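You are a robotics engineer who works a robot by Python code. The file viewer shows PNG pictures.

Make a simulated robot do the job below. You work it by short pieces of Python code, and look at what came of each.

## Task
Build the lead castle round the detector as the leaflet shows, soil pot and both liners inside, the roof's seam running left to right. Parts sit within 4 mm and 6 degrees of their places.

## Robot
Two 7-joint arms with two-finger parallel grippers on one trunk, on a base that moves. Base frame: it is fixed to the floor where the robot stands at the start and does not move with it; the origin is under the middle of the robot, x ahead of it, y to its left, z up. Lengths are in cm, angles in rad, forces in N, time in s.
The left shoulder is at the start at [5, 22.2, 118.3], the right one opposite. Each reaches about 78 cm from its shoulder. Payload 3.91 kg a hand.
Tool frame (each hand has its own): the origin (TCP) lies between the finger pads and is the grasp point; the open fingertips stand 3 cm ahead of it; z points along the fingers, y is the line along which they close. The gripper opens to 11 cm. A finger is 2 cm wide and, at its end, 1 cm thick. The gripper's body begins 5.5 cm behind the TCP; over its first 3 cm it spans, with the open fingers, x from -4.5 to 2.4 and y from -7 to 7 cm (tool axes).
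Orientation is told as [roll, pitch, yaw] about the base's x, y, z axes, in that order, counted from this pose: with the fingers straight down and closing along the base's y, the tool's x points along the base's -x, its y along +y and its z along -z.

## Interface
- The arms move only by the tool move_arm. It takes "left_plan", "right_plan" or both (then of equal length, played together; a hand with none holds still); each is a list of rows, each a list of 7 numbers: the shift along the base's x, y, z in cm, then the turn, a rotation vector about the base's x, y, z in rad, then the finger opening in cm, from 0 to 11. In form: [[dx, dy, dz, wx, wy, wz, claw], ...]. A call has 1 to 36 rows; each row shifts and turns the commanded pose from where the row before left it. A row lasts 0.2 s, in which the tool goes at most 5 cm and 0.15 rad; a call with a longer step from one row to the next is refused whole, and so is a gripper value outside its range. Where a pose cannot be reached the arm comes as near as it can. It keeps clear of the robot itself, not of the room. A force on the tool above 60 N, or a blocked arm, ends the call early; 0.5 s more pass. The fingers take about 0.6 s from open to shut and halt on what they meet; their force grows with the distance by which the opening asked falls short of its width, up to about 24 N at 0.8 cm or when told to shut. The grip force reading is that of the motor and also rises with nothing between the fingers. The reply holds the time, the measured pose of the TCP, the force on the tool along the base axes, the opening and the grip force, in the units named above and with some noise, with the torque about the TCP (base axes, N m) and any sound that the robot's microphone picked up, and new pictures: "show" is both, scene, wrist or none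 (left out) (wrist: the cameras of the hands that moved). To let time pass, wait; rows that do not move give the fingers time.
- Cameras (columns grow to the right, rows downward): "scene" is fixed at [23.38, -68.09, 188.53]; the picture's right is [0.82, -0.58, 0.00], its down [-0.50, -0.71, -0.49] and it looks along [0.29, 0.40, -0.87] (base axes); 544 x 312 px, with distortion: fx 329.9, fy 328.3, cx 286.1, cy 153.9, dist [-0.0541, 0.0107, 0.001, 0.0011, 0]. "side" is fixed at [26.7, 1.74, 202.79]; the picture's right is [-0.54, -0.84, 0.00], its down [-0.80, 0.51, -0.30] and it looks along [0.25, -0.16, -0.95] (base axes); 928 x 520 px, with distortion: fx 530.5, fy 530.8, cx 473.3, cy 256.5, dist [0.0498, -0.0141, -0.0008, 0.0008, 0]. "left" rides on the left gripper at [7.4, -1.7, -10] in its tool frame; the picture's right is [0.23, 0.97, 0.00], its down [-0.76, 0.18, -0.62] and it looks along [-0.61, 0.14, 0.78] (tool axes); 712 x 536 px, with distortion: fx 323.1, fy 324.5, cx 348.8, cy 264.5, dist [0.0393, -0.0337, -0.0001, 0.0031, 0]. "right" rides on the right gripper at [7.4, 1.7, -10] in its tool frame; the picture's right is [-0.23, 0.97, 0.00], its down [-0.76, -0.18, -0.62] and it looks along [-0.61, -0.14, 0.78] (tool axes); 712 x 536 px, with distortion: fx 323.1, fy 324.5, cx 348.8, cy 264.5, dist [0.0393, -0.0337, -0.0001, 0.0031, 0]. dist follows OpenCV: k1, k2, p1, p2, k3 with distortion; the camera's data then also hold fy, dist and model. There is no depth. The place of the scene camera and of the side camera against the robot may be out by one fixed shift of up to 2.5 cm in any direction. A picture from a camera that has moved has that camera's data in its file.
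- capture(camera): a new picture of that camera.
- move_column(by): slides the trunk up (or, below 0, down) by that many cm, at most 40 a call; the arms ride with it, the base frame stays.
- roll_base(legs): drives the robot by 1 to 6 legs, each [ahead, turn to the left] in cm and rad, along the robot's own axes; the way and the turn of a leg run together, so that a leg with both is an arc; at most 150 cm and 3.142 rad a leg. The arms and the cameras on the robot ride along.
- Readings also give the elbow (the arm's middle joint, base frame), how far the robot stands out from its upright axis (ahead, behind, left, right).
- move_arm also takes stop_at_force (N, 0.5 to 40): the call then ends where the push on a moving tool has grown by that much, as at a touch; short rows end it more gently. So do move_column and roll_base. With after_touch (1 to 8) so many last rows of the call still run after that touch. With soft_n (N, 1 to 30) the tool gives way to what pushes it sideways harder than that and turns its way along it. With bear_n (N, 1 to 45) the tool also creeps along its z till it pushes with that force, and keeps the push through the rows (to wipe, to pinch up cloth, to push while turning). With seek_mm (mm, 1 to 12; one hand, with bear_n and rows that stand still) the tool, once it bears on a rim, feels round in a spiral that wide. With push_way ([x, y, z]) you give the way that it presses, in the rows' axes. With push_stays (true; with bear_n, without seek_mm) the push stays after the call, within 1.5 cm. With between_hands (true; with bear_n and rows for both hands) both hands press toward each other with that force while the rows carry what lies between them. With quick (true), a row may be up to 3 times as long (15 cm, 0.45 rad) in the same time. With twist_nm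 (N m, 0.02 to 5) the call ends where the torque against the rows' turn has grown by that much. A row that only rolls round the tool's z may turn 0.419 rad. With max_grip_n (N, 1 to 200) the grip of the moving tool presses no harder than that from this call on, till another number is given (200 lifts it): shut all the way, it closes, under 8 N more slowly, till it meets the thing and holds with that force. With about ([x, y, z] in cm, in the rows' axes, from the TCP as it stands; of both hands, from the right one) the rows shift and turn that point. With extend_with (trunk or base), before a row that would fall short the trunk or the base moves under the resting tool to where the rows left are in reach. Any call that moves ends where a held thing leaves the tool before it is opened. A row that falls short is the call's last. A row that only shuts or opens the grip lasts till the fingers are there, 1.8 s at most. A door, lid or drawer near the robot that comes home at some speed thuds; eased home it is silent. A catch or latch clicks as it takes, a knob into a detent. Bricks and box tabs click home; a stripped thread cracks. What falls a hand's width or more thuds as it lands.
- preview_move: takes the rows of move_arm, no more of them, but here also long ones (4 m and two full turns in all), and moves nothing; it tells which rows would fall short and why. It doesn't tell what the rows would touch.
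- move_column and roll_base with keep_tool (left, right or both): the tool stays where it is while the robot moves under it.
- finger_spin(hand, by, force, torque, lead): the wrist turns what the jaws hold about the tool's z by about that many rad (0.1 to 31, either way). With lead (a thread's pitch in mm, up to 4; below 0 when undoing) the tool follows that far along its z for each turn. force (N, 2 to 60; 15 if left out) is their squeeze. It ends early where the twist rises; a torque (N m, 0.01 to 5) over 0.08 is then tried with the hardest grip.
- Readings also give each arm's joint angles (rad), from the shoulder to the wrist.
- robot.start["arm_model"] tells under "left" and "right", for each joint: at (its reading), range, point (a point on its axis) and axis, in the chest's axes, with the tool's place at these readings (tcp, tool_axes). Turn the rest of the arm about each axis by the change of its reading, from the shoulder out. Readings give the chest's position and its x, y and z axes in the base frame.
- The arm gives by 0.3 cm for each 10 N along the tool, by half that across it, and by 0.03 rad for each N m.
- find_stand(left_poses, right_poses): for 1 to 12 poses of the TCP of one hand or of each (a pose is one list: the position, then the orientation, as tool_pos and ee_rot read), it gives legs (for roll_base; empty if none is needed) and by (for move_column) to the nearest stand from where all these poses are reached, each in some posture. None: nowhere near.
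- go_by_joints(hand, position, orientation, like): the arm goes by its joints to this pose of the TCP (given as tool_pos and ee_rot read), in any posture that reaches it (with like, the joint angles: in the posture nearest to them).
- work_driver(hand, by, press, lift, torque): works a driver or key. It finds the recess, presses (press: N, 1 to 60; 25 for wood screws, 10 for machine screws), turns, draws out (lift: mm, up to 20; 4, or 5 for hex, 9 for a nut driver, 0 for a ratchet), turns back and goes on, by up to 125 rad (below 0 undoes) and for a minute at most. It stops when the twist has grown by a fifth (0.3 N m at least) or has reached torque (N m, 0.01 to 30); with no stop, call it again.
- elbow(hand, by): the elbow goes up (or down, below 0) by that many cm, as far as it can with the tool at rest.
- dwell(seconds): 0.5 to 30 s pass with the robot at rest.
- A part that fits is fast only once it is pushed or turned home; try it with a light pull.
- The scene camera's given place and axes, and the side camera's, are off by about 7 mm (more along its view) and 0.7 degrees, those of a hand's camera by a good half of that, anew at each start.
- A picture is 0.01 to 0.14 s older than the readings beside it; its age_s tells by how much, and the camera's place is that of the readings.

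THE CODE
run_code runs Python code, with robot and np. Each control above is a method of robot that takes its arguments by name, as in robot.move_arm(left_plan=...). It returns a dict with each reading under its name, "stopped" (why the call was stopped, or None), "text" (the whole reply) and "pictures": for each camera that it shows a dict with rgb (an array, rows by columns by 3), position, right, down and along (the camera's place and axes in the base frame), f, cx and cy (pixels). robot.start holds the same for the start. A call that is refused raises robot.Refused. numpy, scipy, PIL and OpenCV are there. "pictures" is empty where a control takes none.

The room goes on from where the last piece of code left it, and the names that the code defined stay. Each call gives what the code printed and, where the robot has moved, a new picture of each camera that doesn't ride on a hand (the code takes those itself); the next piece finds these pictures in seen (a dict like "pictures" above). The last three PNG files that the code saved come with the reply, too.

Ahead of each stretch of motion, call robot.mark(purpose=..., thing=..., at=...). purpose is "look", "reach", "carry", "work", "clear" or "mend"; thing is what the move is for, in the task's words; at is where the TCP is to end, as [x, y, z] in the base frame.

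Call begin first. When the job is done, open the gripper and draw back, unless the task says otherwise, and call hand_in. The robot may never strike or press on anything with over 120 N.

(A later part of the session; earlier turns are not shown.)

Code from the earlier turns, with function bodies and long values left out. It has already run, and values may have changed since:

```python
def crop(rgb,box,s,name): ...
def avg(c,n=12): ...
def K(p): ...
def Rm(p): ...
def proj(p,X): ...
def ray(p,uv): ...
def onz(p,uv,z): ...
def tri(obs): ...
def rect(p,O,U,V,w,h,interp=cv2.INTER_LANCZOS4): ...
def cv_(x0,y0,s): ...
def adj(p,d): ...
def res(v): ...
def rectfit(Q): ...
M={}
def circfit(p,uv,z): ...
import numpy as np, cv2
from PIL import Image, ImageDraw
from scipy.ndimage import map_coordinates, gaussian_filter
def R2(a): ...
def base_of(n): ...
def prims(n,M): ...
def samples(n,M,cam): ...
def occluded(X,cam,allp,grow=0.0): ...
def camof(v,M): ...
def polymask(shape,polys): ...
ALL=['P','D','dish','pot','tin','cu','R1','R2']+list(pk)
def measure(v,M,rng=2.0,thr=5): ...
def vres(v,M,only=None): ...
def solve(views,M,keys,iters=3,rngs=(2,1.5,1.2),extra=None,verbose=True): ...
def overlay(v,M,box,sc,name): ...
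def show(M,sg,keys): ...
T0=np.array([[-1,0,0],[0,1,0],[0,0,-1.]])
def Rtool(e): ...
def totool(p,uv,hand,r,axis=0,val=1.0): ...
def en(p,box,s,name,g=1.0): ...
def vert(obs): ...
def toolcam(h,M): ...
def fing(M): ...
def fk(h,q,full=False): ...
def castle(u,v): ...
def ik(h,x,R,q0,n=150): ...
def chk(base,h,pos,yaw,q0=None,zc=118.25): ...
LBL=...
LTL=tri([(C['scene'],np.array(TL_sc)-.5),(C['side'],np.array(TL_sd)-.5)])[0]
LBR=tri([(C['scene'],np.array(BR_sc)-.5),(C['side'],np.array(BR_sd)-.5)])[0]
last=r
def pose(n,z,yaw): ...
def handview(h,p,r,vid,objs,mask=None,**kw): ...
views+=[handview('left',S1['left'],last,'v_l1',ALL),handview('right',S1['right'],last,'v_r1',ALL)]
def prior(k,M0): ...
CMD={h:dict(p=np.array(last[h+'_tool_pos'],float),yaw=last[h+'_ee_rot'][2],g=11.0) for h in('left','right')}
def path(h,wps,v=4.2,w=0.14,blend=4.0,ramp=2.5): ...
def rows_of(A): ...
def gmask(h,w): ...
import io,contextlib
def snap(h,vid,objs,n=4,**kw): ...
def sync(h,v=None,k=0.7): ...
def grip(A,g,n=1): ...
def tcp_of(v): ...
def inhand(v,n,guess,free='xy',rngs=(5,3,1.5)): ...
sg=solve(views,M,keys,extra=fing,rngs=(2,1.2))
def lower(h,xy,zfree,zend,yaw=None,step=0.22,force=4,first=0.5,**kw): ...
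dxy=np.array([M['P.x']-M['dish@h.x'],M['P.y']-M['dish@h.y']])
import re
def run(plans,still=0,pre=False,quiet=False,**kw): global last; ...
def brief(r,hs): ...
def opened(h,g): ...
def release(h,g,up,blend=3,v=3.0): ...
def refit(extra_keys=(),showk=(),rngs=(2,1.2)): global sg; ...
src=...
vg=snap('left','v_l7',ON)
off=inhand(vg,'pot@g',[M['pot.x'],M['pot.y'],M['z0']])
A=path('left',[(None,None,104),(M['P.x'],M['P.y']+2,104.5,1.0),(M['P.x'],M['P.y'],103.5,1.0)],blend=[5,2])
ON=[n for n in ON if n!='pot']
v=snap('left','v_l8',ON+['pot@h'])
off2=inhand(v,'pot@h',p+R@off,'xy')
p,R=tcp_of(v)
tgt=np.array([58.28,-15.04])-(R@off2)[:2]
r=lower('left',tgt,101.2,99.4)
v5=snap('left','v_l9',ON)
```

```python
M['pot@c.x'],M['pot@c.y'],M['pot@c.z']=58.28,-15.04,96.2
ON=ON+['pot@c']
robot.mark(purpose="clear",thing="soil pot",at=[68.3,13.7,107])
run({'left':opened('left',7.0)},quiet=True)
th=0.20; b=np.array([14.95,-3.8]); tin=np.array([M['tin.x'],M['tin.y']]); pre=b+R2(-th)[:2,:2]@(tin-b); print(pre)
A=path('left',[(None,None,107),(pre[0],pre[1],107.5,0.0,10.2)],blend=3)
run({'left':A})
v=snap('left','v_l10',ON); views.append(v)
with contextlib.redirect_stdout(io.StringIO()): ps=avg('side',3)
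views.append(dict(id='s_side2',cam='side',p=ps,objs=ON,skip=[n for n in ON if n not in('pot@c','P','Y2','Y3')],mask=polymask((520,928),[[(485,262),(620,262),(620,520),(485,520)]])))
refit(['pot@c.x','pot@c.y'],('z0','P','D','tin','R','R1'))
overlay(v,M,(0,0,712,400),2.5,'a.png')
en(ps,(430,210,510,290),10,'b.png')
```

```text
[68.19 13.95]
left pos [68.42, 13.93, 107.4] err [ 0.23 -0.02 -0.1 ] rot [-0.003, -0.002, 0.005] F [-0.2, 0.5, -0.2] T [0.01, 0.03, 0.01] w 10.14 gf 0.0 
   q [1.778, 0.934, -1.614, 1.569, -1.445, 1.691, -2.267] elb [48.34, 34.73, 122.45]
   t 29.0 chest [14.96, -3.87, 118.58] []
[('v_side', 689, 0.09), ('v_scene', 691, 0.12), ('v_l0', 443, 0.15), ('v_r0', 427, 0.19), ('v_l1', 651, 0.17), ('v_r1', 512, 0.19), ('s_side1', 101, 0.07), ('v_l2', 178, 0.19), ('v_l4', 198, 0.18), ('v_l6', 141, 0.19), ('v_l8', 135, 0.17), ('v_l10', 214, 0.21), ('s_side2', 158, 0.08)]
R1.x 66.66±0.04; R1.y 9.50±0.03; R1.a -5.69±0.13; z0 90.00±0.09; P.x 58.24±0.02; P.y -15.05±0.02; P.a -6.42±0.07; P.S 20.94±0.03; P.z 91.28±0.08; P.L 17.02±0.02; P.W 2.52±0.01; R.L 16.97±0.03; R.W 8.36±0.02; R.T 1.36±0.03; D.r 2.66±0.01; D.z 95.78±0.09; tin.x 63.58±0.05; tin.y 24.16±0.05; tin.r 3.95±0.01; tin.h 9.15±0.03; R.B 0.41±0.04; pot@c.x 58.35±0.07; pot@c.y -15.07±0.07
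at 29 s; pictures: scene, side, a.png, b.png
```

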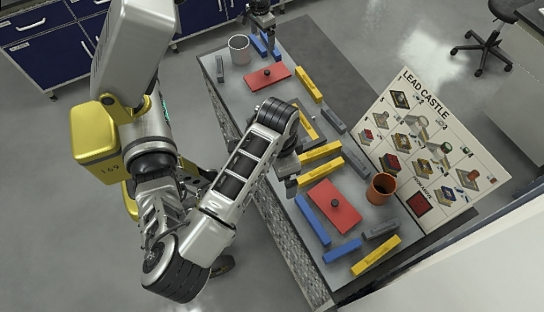

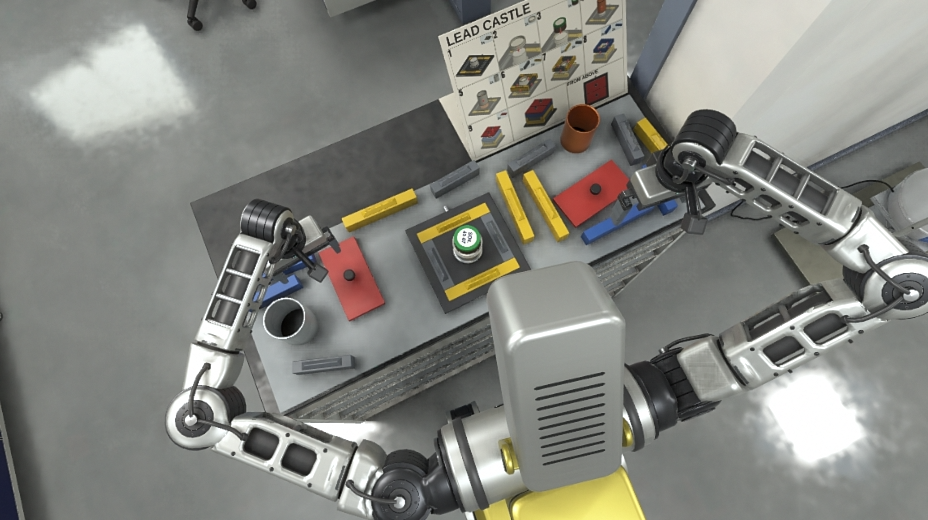

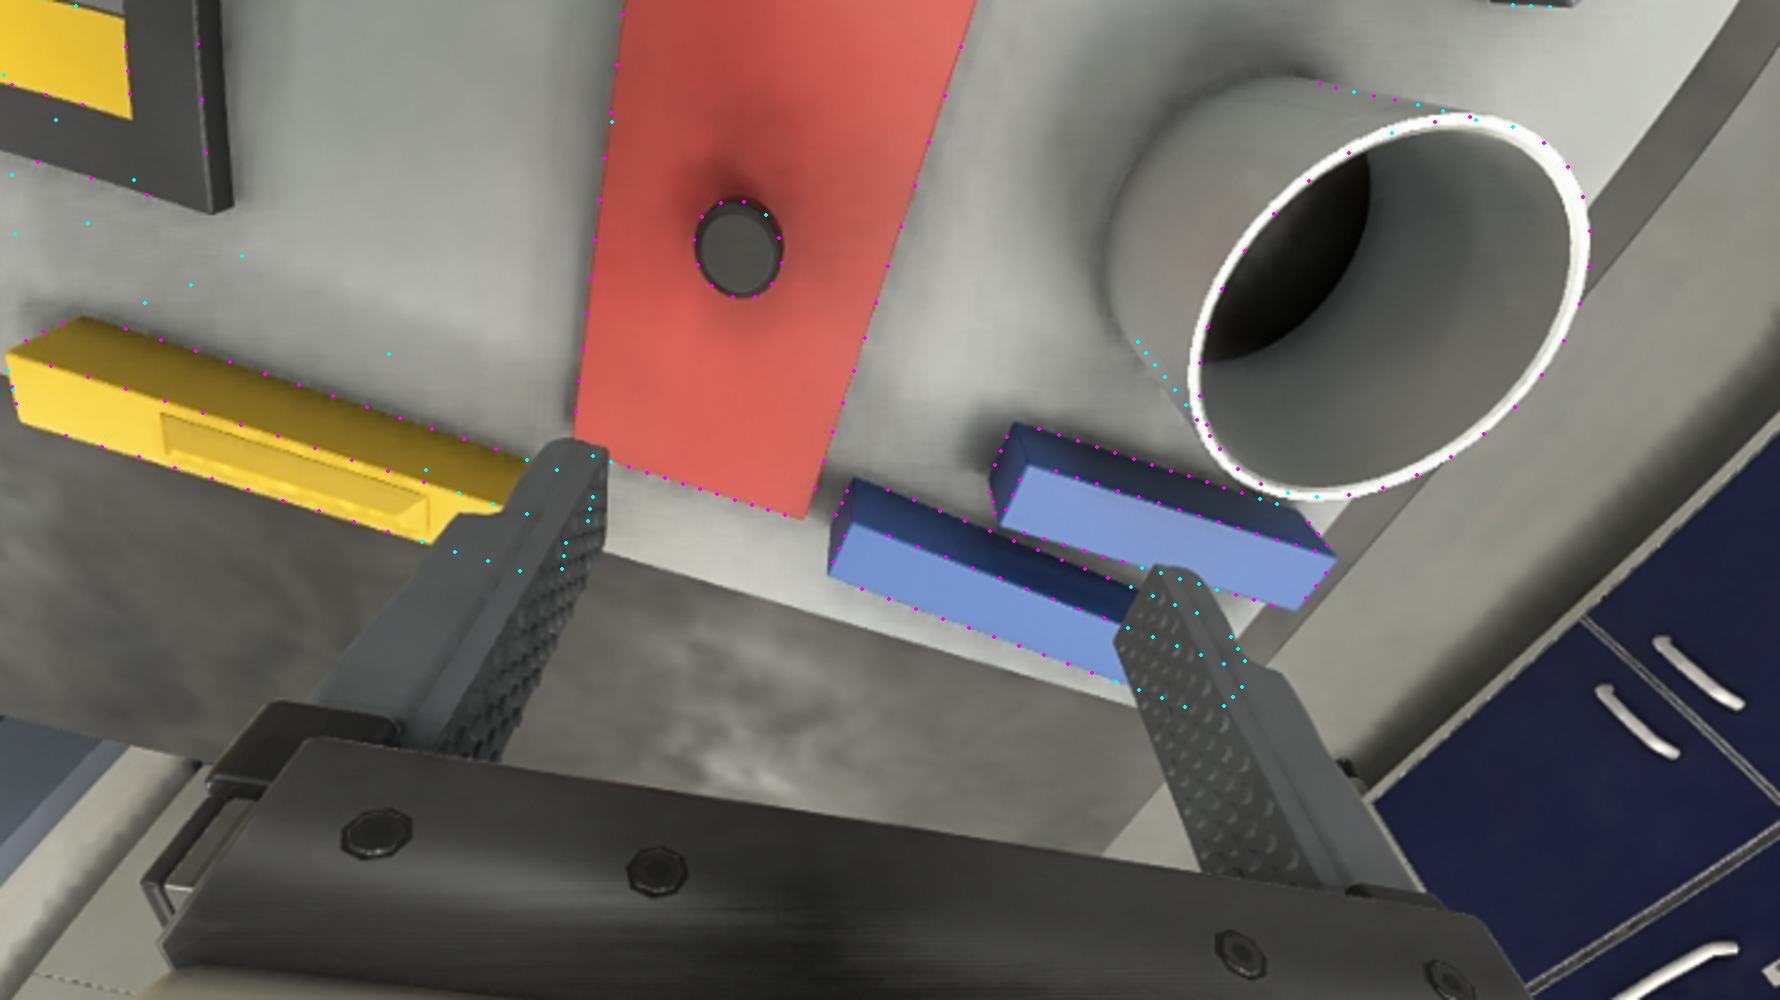

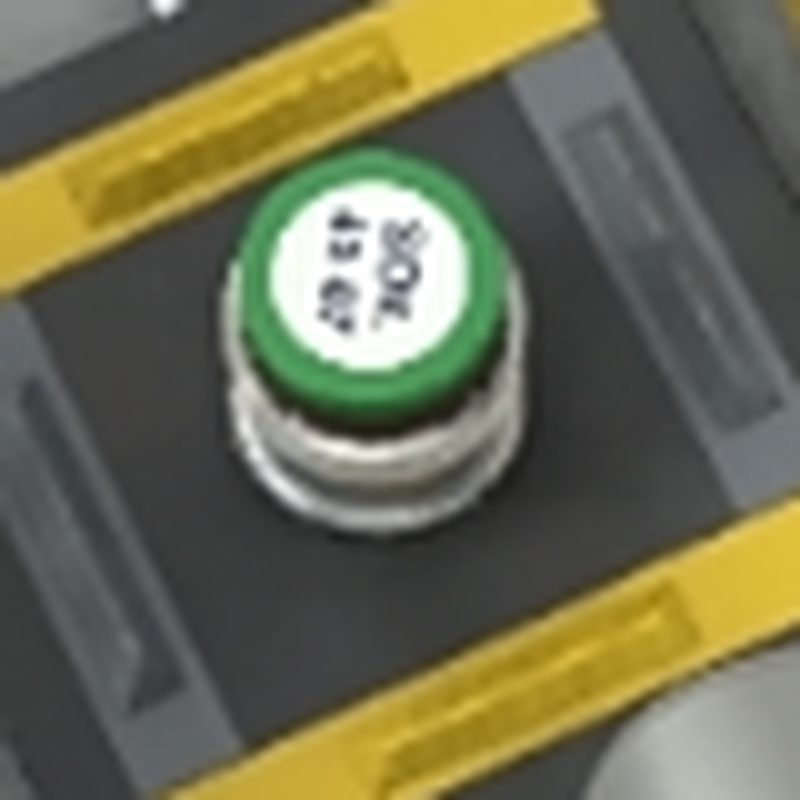

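```python
robot.mark(purpose="reach",thing="copper liner (turn the stand)",at=[46.6,-33.9,122.9])
r=robot.roll_base(legs=[[0,0.20]]); last=r
for h in CMD: CMD[h].update(p=np.array(r[h+'_tool_pos'],float),yaw=r[h+'_ee_rot'][2])
brief(r,['left','right']); print(r['robot x, y, heading'],r['chest axes'])
def basepose(r): return (r['chest position'][0],r['chest position'][1],np.arctan2(r['chest axes'][0][1],r['chest axes'][0][0]))
print(basepose(r))
A=path('right',[(M['cu.x']-3,M['cu.y'],113,-1.0,9.2),(M['cu.x'],M['cu.y'],106,-1.0,9.2)])
t=run({'right':A},pre=True)
```

```text
left pos [63.96, 23.99, 107.35] err [0. 0. 0.] rot [-0.004, 0.0, 0.201] F [0.5, 0.0, 0.0] T [0.01, 0.0, 0.01] w 10.14 gf 0.0 
   q [1.778, 0.932, -1.613, 1.567, -1.447, 1.691, -2.265] elb [40.73, 40.22, 122.61]
right pos [46.5, -34.11, 122.92] err [0. 0. 0.] rot [-0.001, -0.001, -0.033] F [-1.1, 0.4, -0.5] T [0.01, 0.02, -0.02] w 11.0 gf 0.0 
   q [-0.154, 2.197, 0.651, 1.929, -0.829, 1.709, -2.47] elb [22.7, -49.68, 136.63]
   t 30.4 chest [14.96, -3.84, 118.58] []
[15.2, -3.82, -0.031] [[0.9995, -0.033, 0.0], [0.033, 0.9995, -0.0002], [0.0, 0.0002, 1.0]]
(14.96, -3.84, np.float64(-0.03300451910821473))
11 rows: every row is in reach
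at 30 s; pictures: scene, side
```

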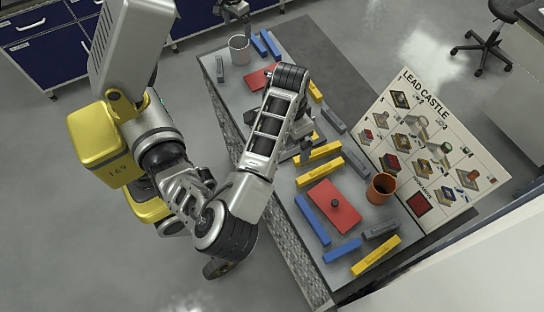

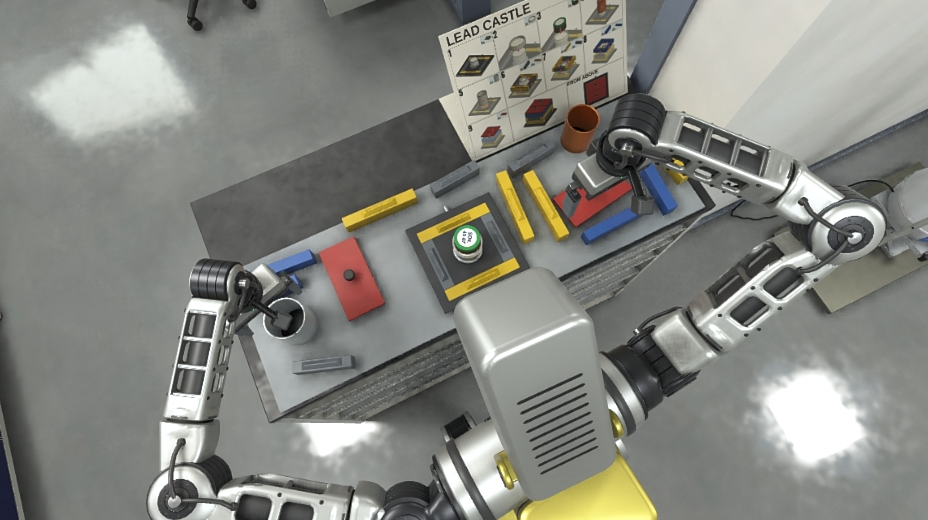

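```python
def prev(h,wps):
    c=CMD[h]; A=np.array([np.r_[c['p'],c['yaw'],c['g']]]+[np.r_[w,c['g']] for w in wps]); print(robot.preview_move(**{h+'_plan':rows_of(A)})['text'])
prev('right',[(M['cu.x'],M['cu.y'],106,-1.0),(M['cu.x'],M['cu.y'],99,-1.0),(M['cu.x'],M['cu.y'],110,-1.0),(M['P.x'],M['P.y'],110,-1.0),(M['P.x'],M['P.y'],100,-1.0),(*castle(7.25,0),110,-1.68),(*castle(7.25,0),95,-1.68)])
base=basepose(last)
def chk2(base,h,pos,yaw,q0):
    Rb=R2(base[2]); x=Rb.T@(np.array(pos)-[base[0],base[1],last['chest position'][2]]); R=Rb.T@R2(yaw)@T0
    q,e=ik(h,x,R,q0); el=Rb@fk(h,q,True)[2][3]+[base[0],base[1],last['chest position'][2]]; return q,round(e,2),el
qg=[1.5,0.8,-1.5,1.0,-1.5,1.5,-2.0]
qt,e,el=chk2(base,'right',[M['cu.x'],M['cu.y'],107],-1.0,qg); print(qt,e,el)
q0=np.array(last['right_joint angles']); Rb=R2(base[2]); ch=np.array(last['chest position'])
for t in np.linspace(0,1,9):
    x,Rt,pts,_=fk('right',q0+t*(qt-q0),True); print(round(t,2),Rb@x+ch,'elb',Rb@pts[3]+ch,'wr',Rb@pts[5]+ch,'z axis',(Rb@Rt)[:,2])
```

```text
right hand would fall short: row 4, 5, 6, 7 (row 4: joint 1, 2 at its end (1 is at the shoulder); short by 2.9 cm and 0.0 rad; another posture of the arm reaches the last pose; with extend_with the robot looks for a place from which the rows are in reach)
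[ 1.64  0.83 -1.38  0.8  -1.71  1.77 -2.21] 0.0 [ 40.07 -47.48 120.44]
0.0 [ 46.47 -34.05 122.82] elb [ 22.84 -49.76 136.54] wr [ 46.48 -34.03 141.82] z axis [-0. -0. -1.]
0.12 [ 47.76 -42.71 123.61] elb [ 19.22 -52.63 132.45] wr [ 45.21 -44.82 142.32] z axis [ 0.13  0.11 -0.98]
0.25 [ 48.22 -50.26 121.32] elb [ 17.68 -54.68 127.39] wr [ 43.93 -54.23 139.4 ] z axis [ 0.23  0.21 -0.95]
0.38 [ 49.32 -55.28 116.54] elb [ 18.43 -55.81 122.27] wr [ 44.32 -60.9  133.99] z axis [ 0.26  0.3  -0.92]
0.5 [ 51.84 -57.21 110.86] elb [ 21.29 -55.97 118.02] wr [ 47.16 -64.13 127.92] z axis [ 0.25  0.36 -0.9 ]
0.62 [ 55.64 -56.5  105.99] elb [ 25.72 -55.16 115.42] wr [ 52.13 -63.96 123.11] z axis [ 0.18  0.39 -0.9 ]
0.75 [ 60.03 -54.4  103.23] elb [ 30.93 -53.41 114.94] wr [ 58.12 -61.1  120.9 ] z axis [ 0.1   0.35 -0.93]
0.88 [ 64.36 -52.37 103.36] elb [ 36.   -50.81 116.7 ] wr [ 63.81 -56.59 121.88] z axis [ 0.03  0.22 -0.97]
1.0 [ 68.12 -51.48 107.  ] elb [ 40.07 -47.48 120.44] wr [ 68.12 -51.49 126.  ] z axis [ 0.  0. -1.]
at 30 s; pictures: scene, side
```

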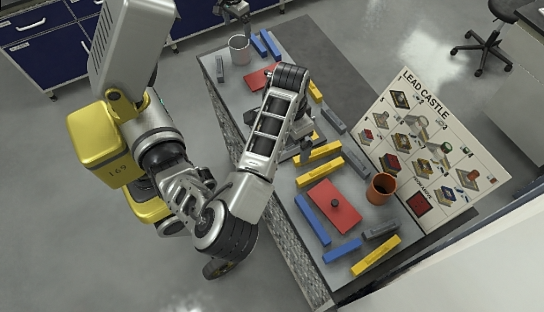

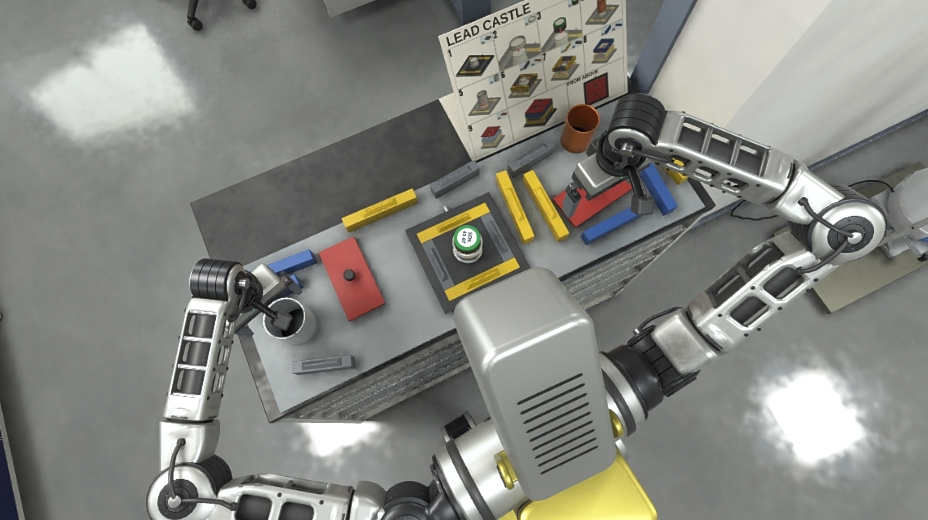

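```python
wn=np.array([0.113,0.9936]); 
def walld(p): 
    d_=p[:2]-np.array([48.73,-72.71]); a=d_@np.array([0.9936,-0.113]); b=d_@wn
    return b if a>0 else (np.hypot(a,b) if b>0 else -a)
for tg,yw in (((64,-44,113),-0.9),((63,-42,112),-0.9),((65,-46,114),-0.9)):
    qt,e,el=chk2(base,'right',tg,yw,qg); print(tg,qt,e,el)
    o=[]
    for t in np.linspace(0,1,13):
        x,Rt,pts,_=fk('right',q0+t*(qt-q0),True); x=Rb@x+ch; cam=x+Rb@Rt@[7.4,1.7,-10]
        o.append([*x,walld(Rb@pts[5]+ch),walld(cam),walld(x)])
    print(np.array(o)[2::2])
```

```text
(64, -44, 113) [ 1.68  0.92 -1.27  1.24 -1.64  1.96 -1.96] 0.0 [ 37.75 -49.44 121.28]
[[ 46.54 -43.7  122.97  27.34  33.76  29.09]
 [ 46.82 -50.21 119.31  19.03  27.48  22.58]
 [ 49.35 -52.33 114.11  14.54  24.04  20.39]
 [ 54.02 -50.65 110.27  15.81  25.05  22.52]
 [ 59.37 -47.12 109.66  21.97  30.34  26.63]
 [ 64.   -44.   113.    30.25  36.69  30.25]]
(63, -42, 112) [ 1.64  0.95 -1.25  1.35 -1.62  1.95 -1.87] 0.0 [ 37.3  -49.88 120.46]
[[ 46.36 -43.22 122.66  27.93  34.29  29.58]
 [ 46.57 -49.24 119.02  20.13  28.52  23.57]
 [ 48.93 -51.05 114.    16.08  25.49  21.66]
 [ 53.33 -49.21 110.23  17.48  26.67  23.87]
 [ 58.43 -45.49 109.36  23.7   32.    28.15]
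 [ 63.   -42.   112.    32.12  38.57  32.13]]
(65, -46, 114) [ 1.73  0.89 -1.31  1.11 -1.66  1.96 -2.06] 0.0 [ 38.35 -48.81 122.24]
[[ 46.75 -44.25 123.27  26.64  33.15  28.52]
 [ 47.11 -51.29 119.52  17.77  26.31  21.48]
 [ 49.86 -53.68 114.03  12.84  22.46  19.06]
 [ 54.84 -52.07 110.1   14.09  23.42  21.2 ]
 [ 60.4  -48.69 109.8   20.26  28.71  25.18]
 [ 65.   -46.   114.    28.37  34.82  28.38]]
at 30 s; pictures: none, as the robot has not moved
```

```python
tg=[64.5,-46.0,111.0]; qt,e,el=chk2(base,'right',tg,-0.9,qg); print(qt,e,el)
robot.mark(purpose="reach",thing="copper liner",at=[M['cu.x'],M['cu.y'],98.5])
r=robot.go_by_joints(hand='right',position=tg,orientation=[0,0,-0.9],like=[float(x) for x in qt]); last=r
CMD['right'].update(p=np.array(tg),yaw=-0.9); brief(r,['right'])
v=snap('right','v_r2',ON,n=8); views.append(v)
vl=snap('left','v_l11',ON,n=4); views.append(vl)
refit(['pot@c.x','pot@c.y'],('z0','P','cu','tin','right','v_r2'))
overlay(v,M,(0,0,712,536),2.4,'a.png'); overlay(vl,M,(0,0,712,400),2.5,'b.png')
```

```text
[ 1.64  0.94 -1.27  1.19 -1.67  1.92 -2.03] 0.0 [ 37.51 -49.72 120.45]
right pos [64.46, -46.08, 111.04] err [-0.04 -0.08  0.04] rot [0.001, -0.002, -0.9] F [-0.2, -0.5, 0.0] T [-0.01, 0.0, 0.0] w 11.0 gf 0.1 
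   q [1.623, 0.939, -1.248, 1.196, -1.679, 1.918, -2.035] elb [37.59, -49.53, 120.58]
   t 34.4 chest [14.93, -3.75, 118.67] []
[('v_side', 688, 0.08), ('v_scene', 716, 0.12), ('v_l0', 443, 0.15), ('v_r0', 428, 0.19), ('v_l1', 650, 0.18), ('v_r1', 513, 0.2), ('s_side1', 101, 0.07), ('v_l2', 178, 0.2), ('v_l4', 198, 0.17), ('v_l6', 141, 0.17), ('v_l8', 134, 0.18), ('v_l10', 213, 0.2), ('s_side2', 157, 0.09), ('v_r2', 223, 0.18), ('v_l11', 158, 0.14)]
z0 90.00±0.08; P.x 58.24±0.02; P.y -15.05±0.02; P.a -6.40±0.07; P.S 20.95±0.02; P.z 91.28±0.08; P.L 17.03±0.02; P.W 2.52±0.01; tin.x 63.58±0.04; tin.y 24.17±0.04; tin.r 3.95±0.01; tin.h 9.16±0.03; cu.x 68.09±0.05; cu.y -51.49±0.05; cu.r 3.30±0.01; cu.h 9.13±0.05; right.tx -0.33±0.02; right.ty -0.25±0.05; right.tz 0.35±0.08; right.rx -0.04±0.07; right.ry 0.07±0.07; right.rz -0.09±0.06; v_r2.tx -0.02±0.04; v_r2.ty 0.02±0.05; v_r2.tz 0.02±0.04; v_r2.rx -0.01±0.06; v_r2.ry 0.01±0.06; v_r2.rz 0.02±0.06; pot@c.x 58.35±0.07; pot@c.y -15.07±0.07
at 34 s; pictures: scene, side, a.png, b.png
```

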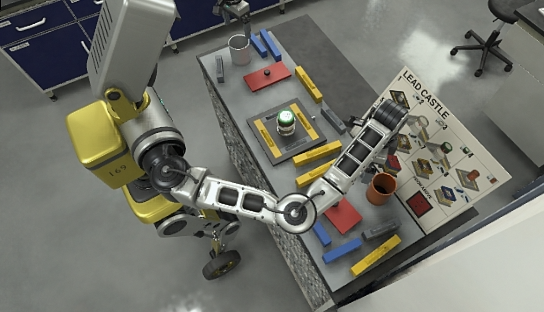

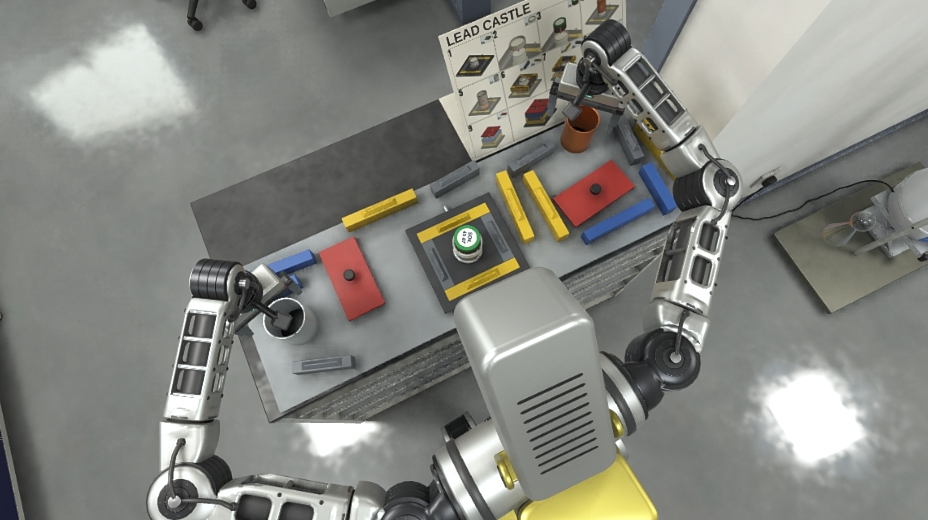

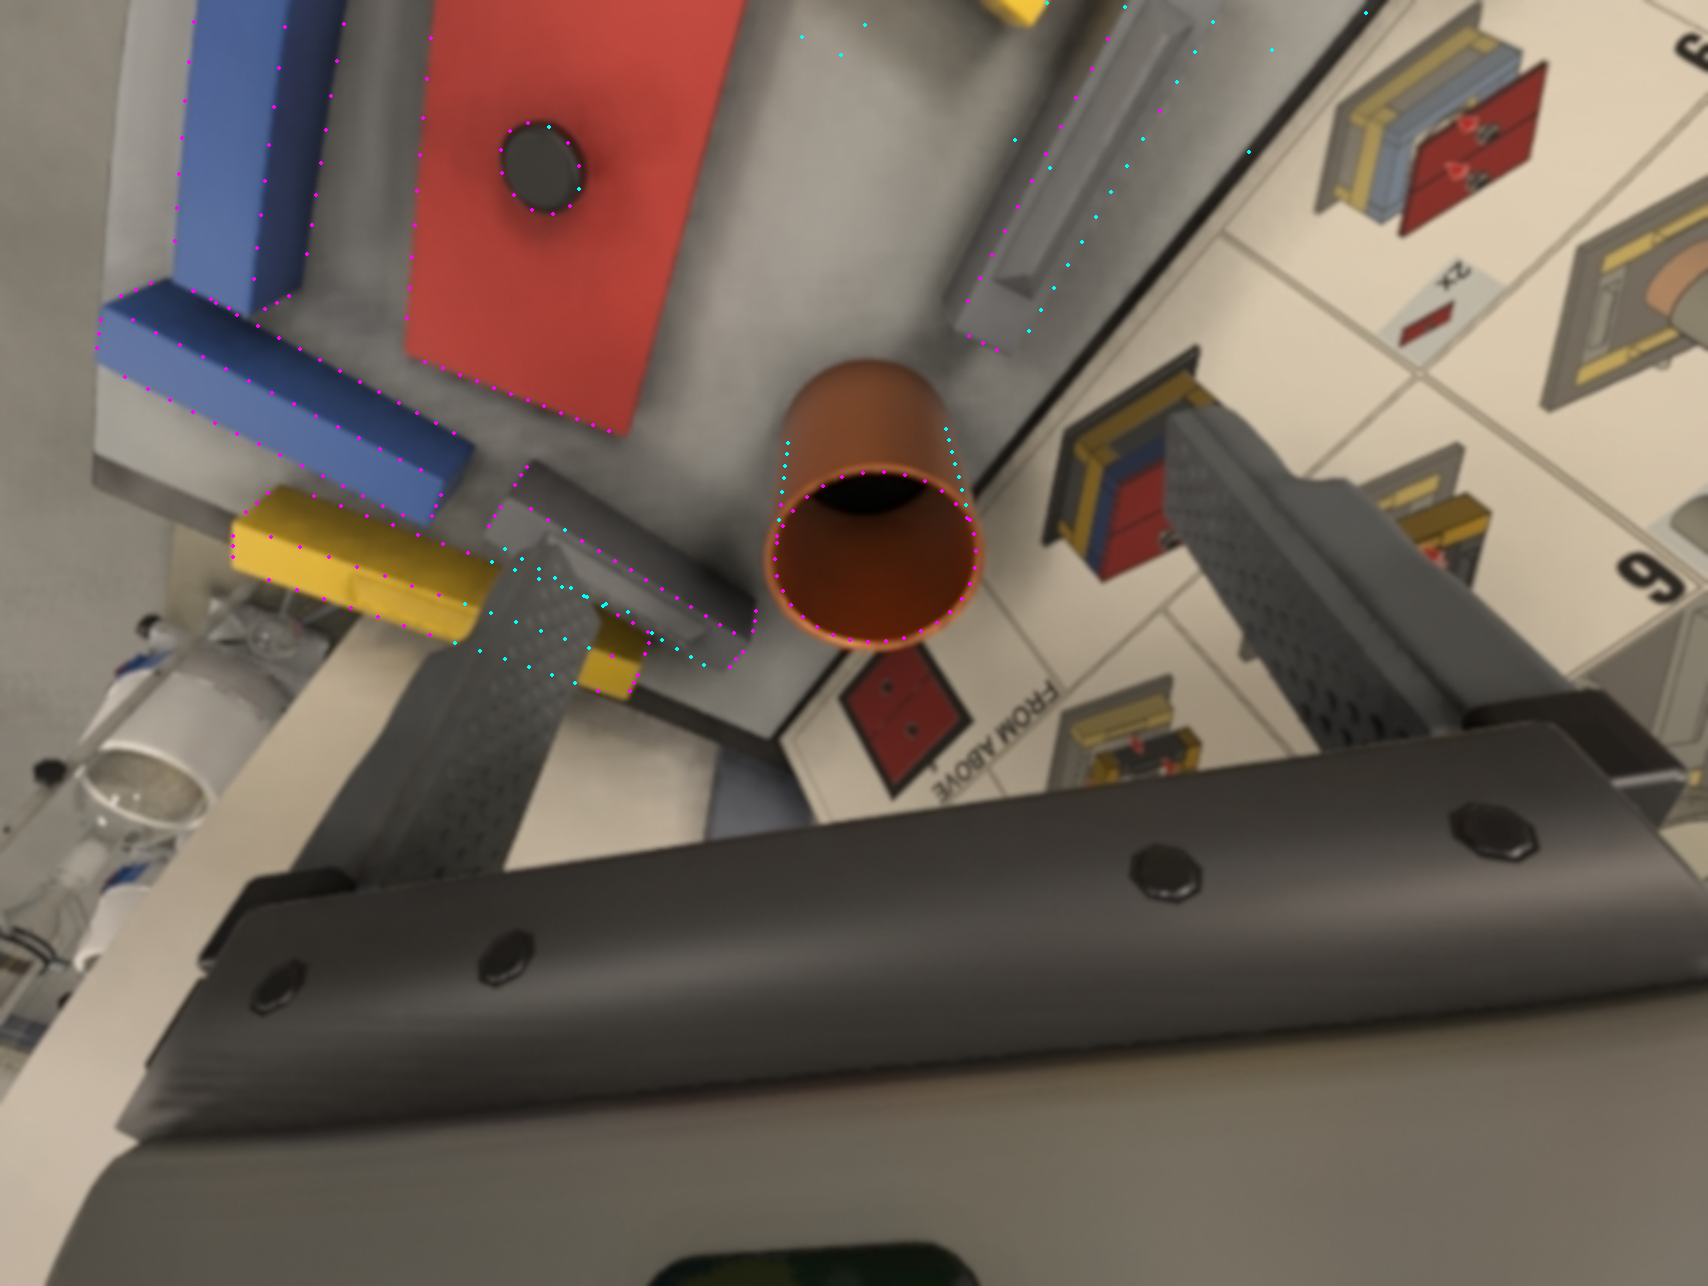

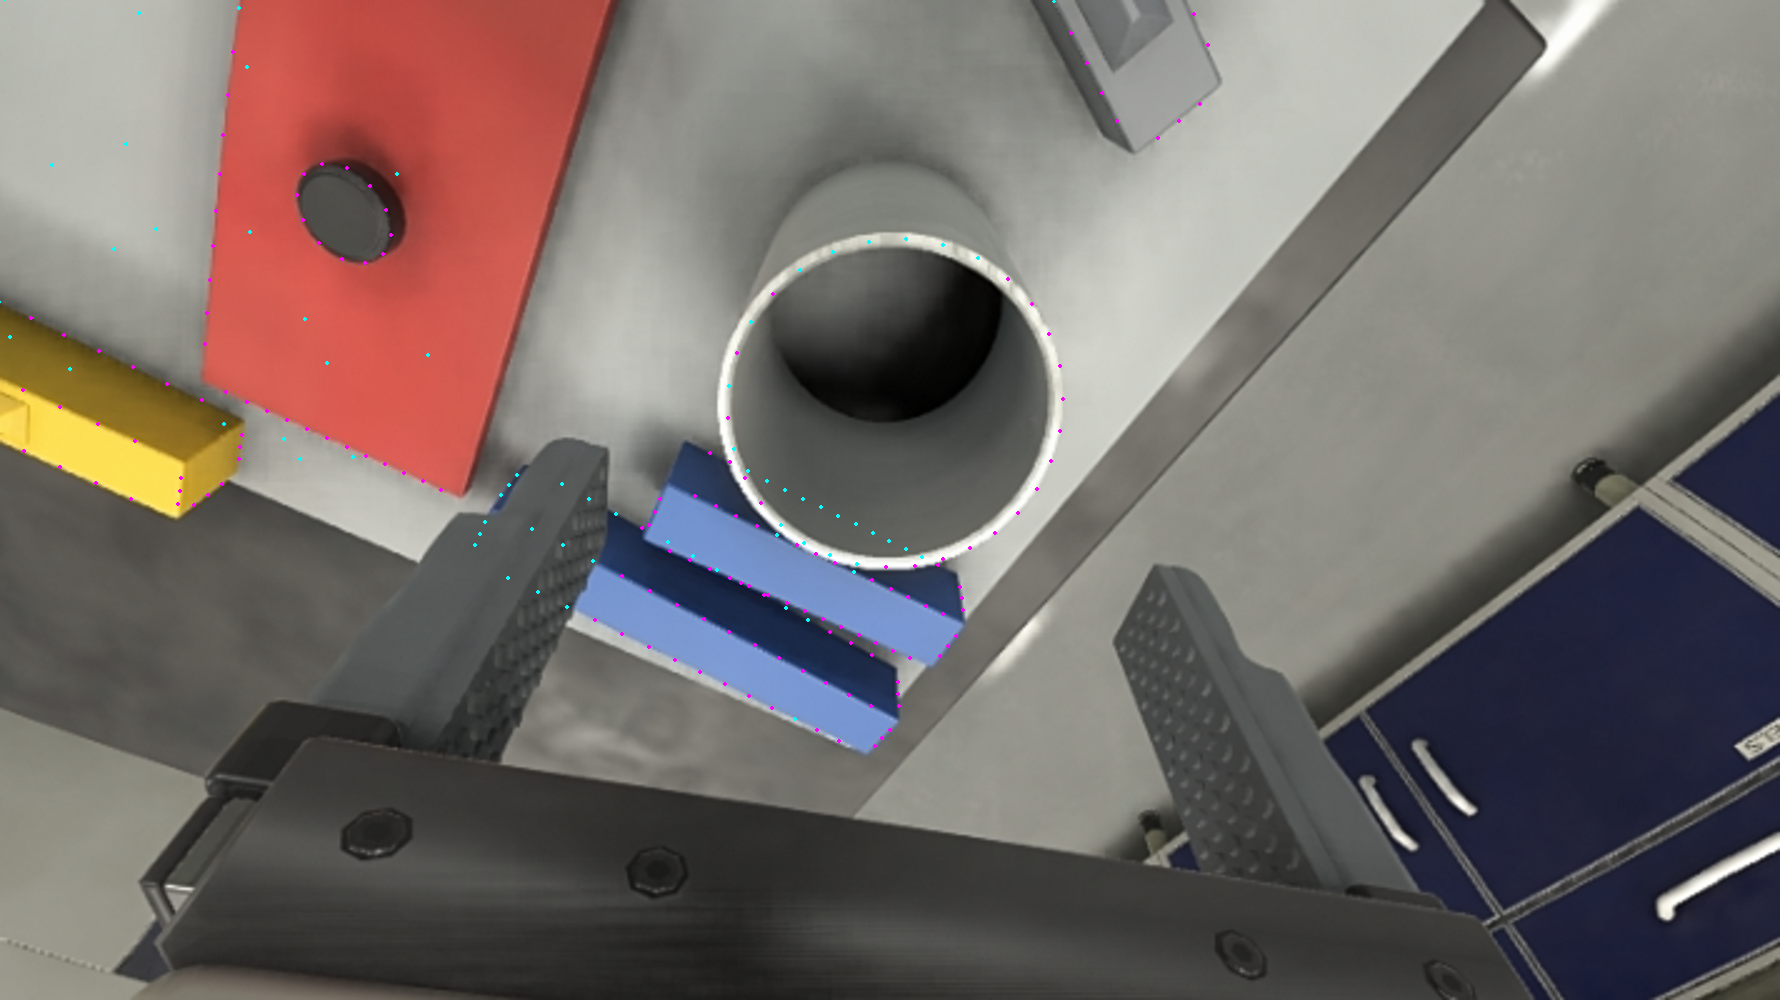

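```python
src=src.replace("if b in('dish','pot','tin','cu'): return [('cyl',c,M[b+'.r'],M[b+'.h'],'ts' if b in('tin','cu') else 't')]",
"if b in('dish','pot'): return [('cyl',c,M[b+'.r'],M[b+'.h'],'t')]\n    if b in('tin','cu'): return [('cyl',c,M[b+'.r'],M[b+'.h'],'ts'),('ring',c,M[b+'.ri'],M[b+'.h'],'t')]")
exec(src)
M.update({'tin.r':4.1,'tin.ri':3.8,'cu.r':3.55,'cu.ri':3.3})
def measure(v,M,rng=2.0,thr=5):
    p=camof(v,M); img=v.get('img')
    if img is None:
        img=v['img']=gaussian_filter(v['p'].get('f32',v['p']['rgb'].astype(np.float32)),(0.5,0.5,0))
    out={}; H,W=img.shape[:2]
    for n in v['objs']:
        if n in v.get('skip',()): continue
        X,T,ok=samples(n,M,p['position'])
        ok=ok&((X-p['position'])@p['along']>0.6*np.linalg.norm(X-p['position'],axis=1))
        if not ok.any(): continue
        others=[q for m in v['objs'] if m!=n and not(m=='P' and X[:,2].min()>M['P.z']-.1) for q in prims(m,M)]
        b=base_of(n); pol=np.zeros(len(X))
        if n=='P': ok&=~occluded(X,p['position'],others,0.1)
        elif b in('tin','cu'):
            ok&=~occluded(X,p['position'],others,0); pol[-32:]=1
            if b=='tin': pol[:32]=-1
            else: ok[:32]=False
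            if v['cam'] in('side','scene'): ok[:32]=False; ok[-32:]=False
        else: ok&=~occluded(X,p['position'],others+prims(n,M),0)
        uv=proj(p,X); t=proj(p,X+T*.05)-uv; t/=np.linalg.norm(t,axis=1)[:,None]+1e-12; nn=np.c_[-t[:,1],t[:,0]]
        if pol.any(): pol*=np.sign(((uv-uv[-32:].mean(0))*nn).sum(1))
        ok&=(uv[:,0]>4)&(uv[:,0]<W-5)&(uv[:,1]>4)&(uv[:,1]<H-5)
        ii=np.clip(uv.round().astype(int),0,[W-1,H-1]); ok&=~v['mask'][ii[:,1],ii[:,0]]
        idx=np.where(ok)[0]
        if not len(idx): continue
        ss=np.arange(-rng-1,rng+1.01,.25); prof=0
        for w in(-1,0,1):
            G=uv[idx,None]+ss[None,:,None]*nn[idx,None]+w*t[idx,None]*.8
            prof=prof+np.stack([map_coordinates(img[...,ch],[G[...,1],G[...,0]],order=1) for ch in range(3)],-1)/3
        dd=prof[:,4:]-prof[:,:-4]; s2=ss[2:-2]
        lum=dd.mean(-1); g=np.sqrt(lum**2+2*((dd-lum[...,None])**2).mean(-1)*2)
        pl=pol[idx][:,None]; g=np.where(pl!=0,np.maximum(lum*pl,0),g)
        j=(g*np.exp(-.5*(s2/(1.5*rng))**2)).argmax(1); j=np.clip(j,1,len(s2)-2); r=np.arange(len(idx))
        for _ in range(3):
            j=np.clip(j+(g[r,j+1]>g[r,j])-1*((g[r,j-1]>g[r,j])&(g[r,j+1]<=g[r,j])),1,len(s2)-2)
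        a,b_,c=g[r,j-1],g[r,j],g[r,j+1]; good=(b_>=a)&(b_>=c)&(b_>(thr if v['cam']!='right' else 3.5))
        off=s2[j]+.25*np.clip(.5*(a-c)/(a-2*b_+c-1e-9),-1,1)
        if good.any(): out[n]=(idx[good],(uv[idx]+off[:,None]*nn[idx])[good],nn[idx][good])
    v['meas']=out
with contextlib.redirect_stdout(io.StringIO()): pc=avg('scene',3)
views.append(dict(id='s_scene2',cam='scene',p=pc,objs=ON,skip=[n for n in ON if n not in('pot@c','P')],mask=np.zeros((312,544),bool)))
refit(['pot@c.x','pot@c.y'],('z0','P','cu','tin','right','dish'),rngs=(3,2,1.5))
overlay(v,M,(290,130,440,290),7,'a.png'); overlay(vl,M,(270,50,450,240),6,'b.png')
# leaflet step 9 and the finished castle, from the hand pictures taken on the way
U=LBR-LBL; V=LBL-LTL
a=rect(camof(v,M),LTL+V*.68,U*.7,V*.32,1500,500); b_=rect(camof(views[4],M),LTL+V*.68,U*.7,V*.32,1500,500); c_=rect(camof(views[2],M),LTL+V*.68,U*.7,V*.32,1500,500)
Image.fromarray(np.clip((np.vstack([a,b_,c_])/255)**.7*255,0,255).astype(np.uint8)).save('c.png')
```

```text
[('v_side', 636, 0.08), ('v_scene', 633, 0.11), ('v_l0', 473, 0.16), ('v_r0', 439, 0.2), ('v_l1', 686, 0.18), ('v_r1', 526, 0.2), ('s_side1', 101, 0.08), ('v_l2', 204, 0.23), ('v_l4', 210, 0.17), ('v_l6', 141, 0.18), ('v_l8', 134, 0.19), ('v_l10', 255, 0.23), ('s_side2', 157, 0.1), ('v_r2', 241, 0.18), ('v_l11', 206, 0.19), ('s_scene2', 127, 0.11)]
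z0 90.00±0.08; P.x 58.24±0.02; P.y -15.05±0.02; P.a -6.39±0.06; P.S 20.95±0.02; P.z 91.28±0.08; P.L 17.02±0.02; P.W 2.52±0.01; dish.x 52.41±0.03; dish.y 11.56±0.03; dish.r 3.18±0.01; dish.h 1.60±0.04; tin.x 63.63±0.04; tin.y 24.05±0.04; tin.r 4.07±0.01; tin.h 9.07±0.03; cu.x 68.07±0.05; cu.y -51.51±0.05; cu.r 3.53±0.02; cu.h 9.12±0.05; right.tx -0.33±0.02; right.ty -0.25±0.05; right.tz 0.37±0.07; right.rx -0.03±0.07; right.ry 0.09±0.07; right.rz -0.10±0.06; tin.ri 3.77±0.01; cu.ri 3.29±0.02; pot@c.x 57.90±0.08; pot@c.y -14.50±0.07
at 34 s; pictures: a.png, b.png, c.png
```

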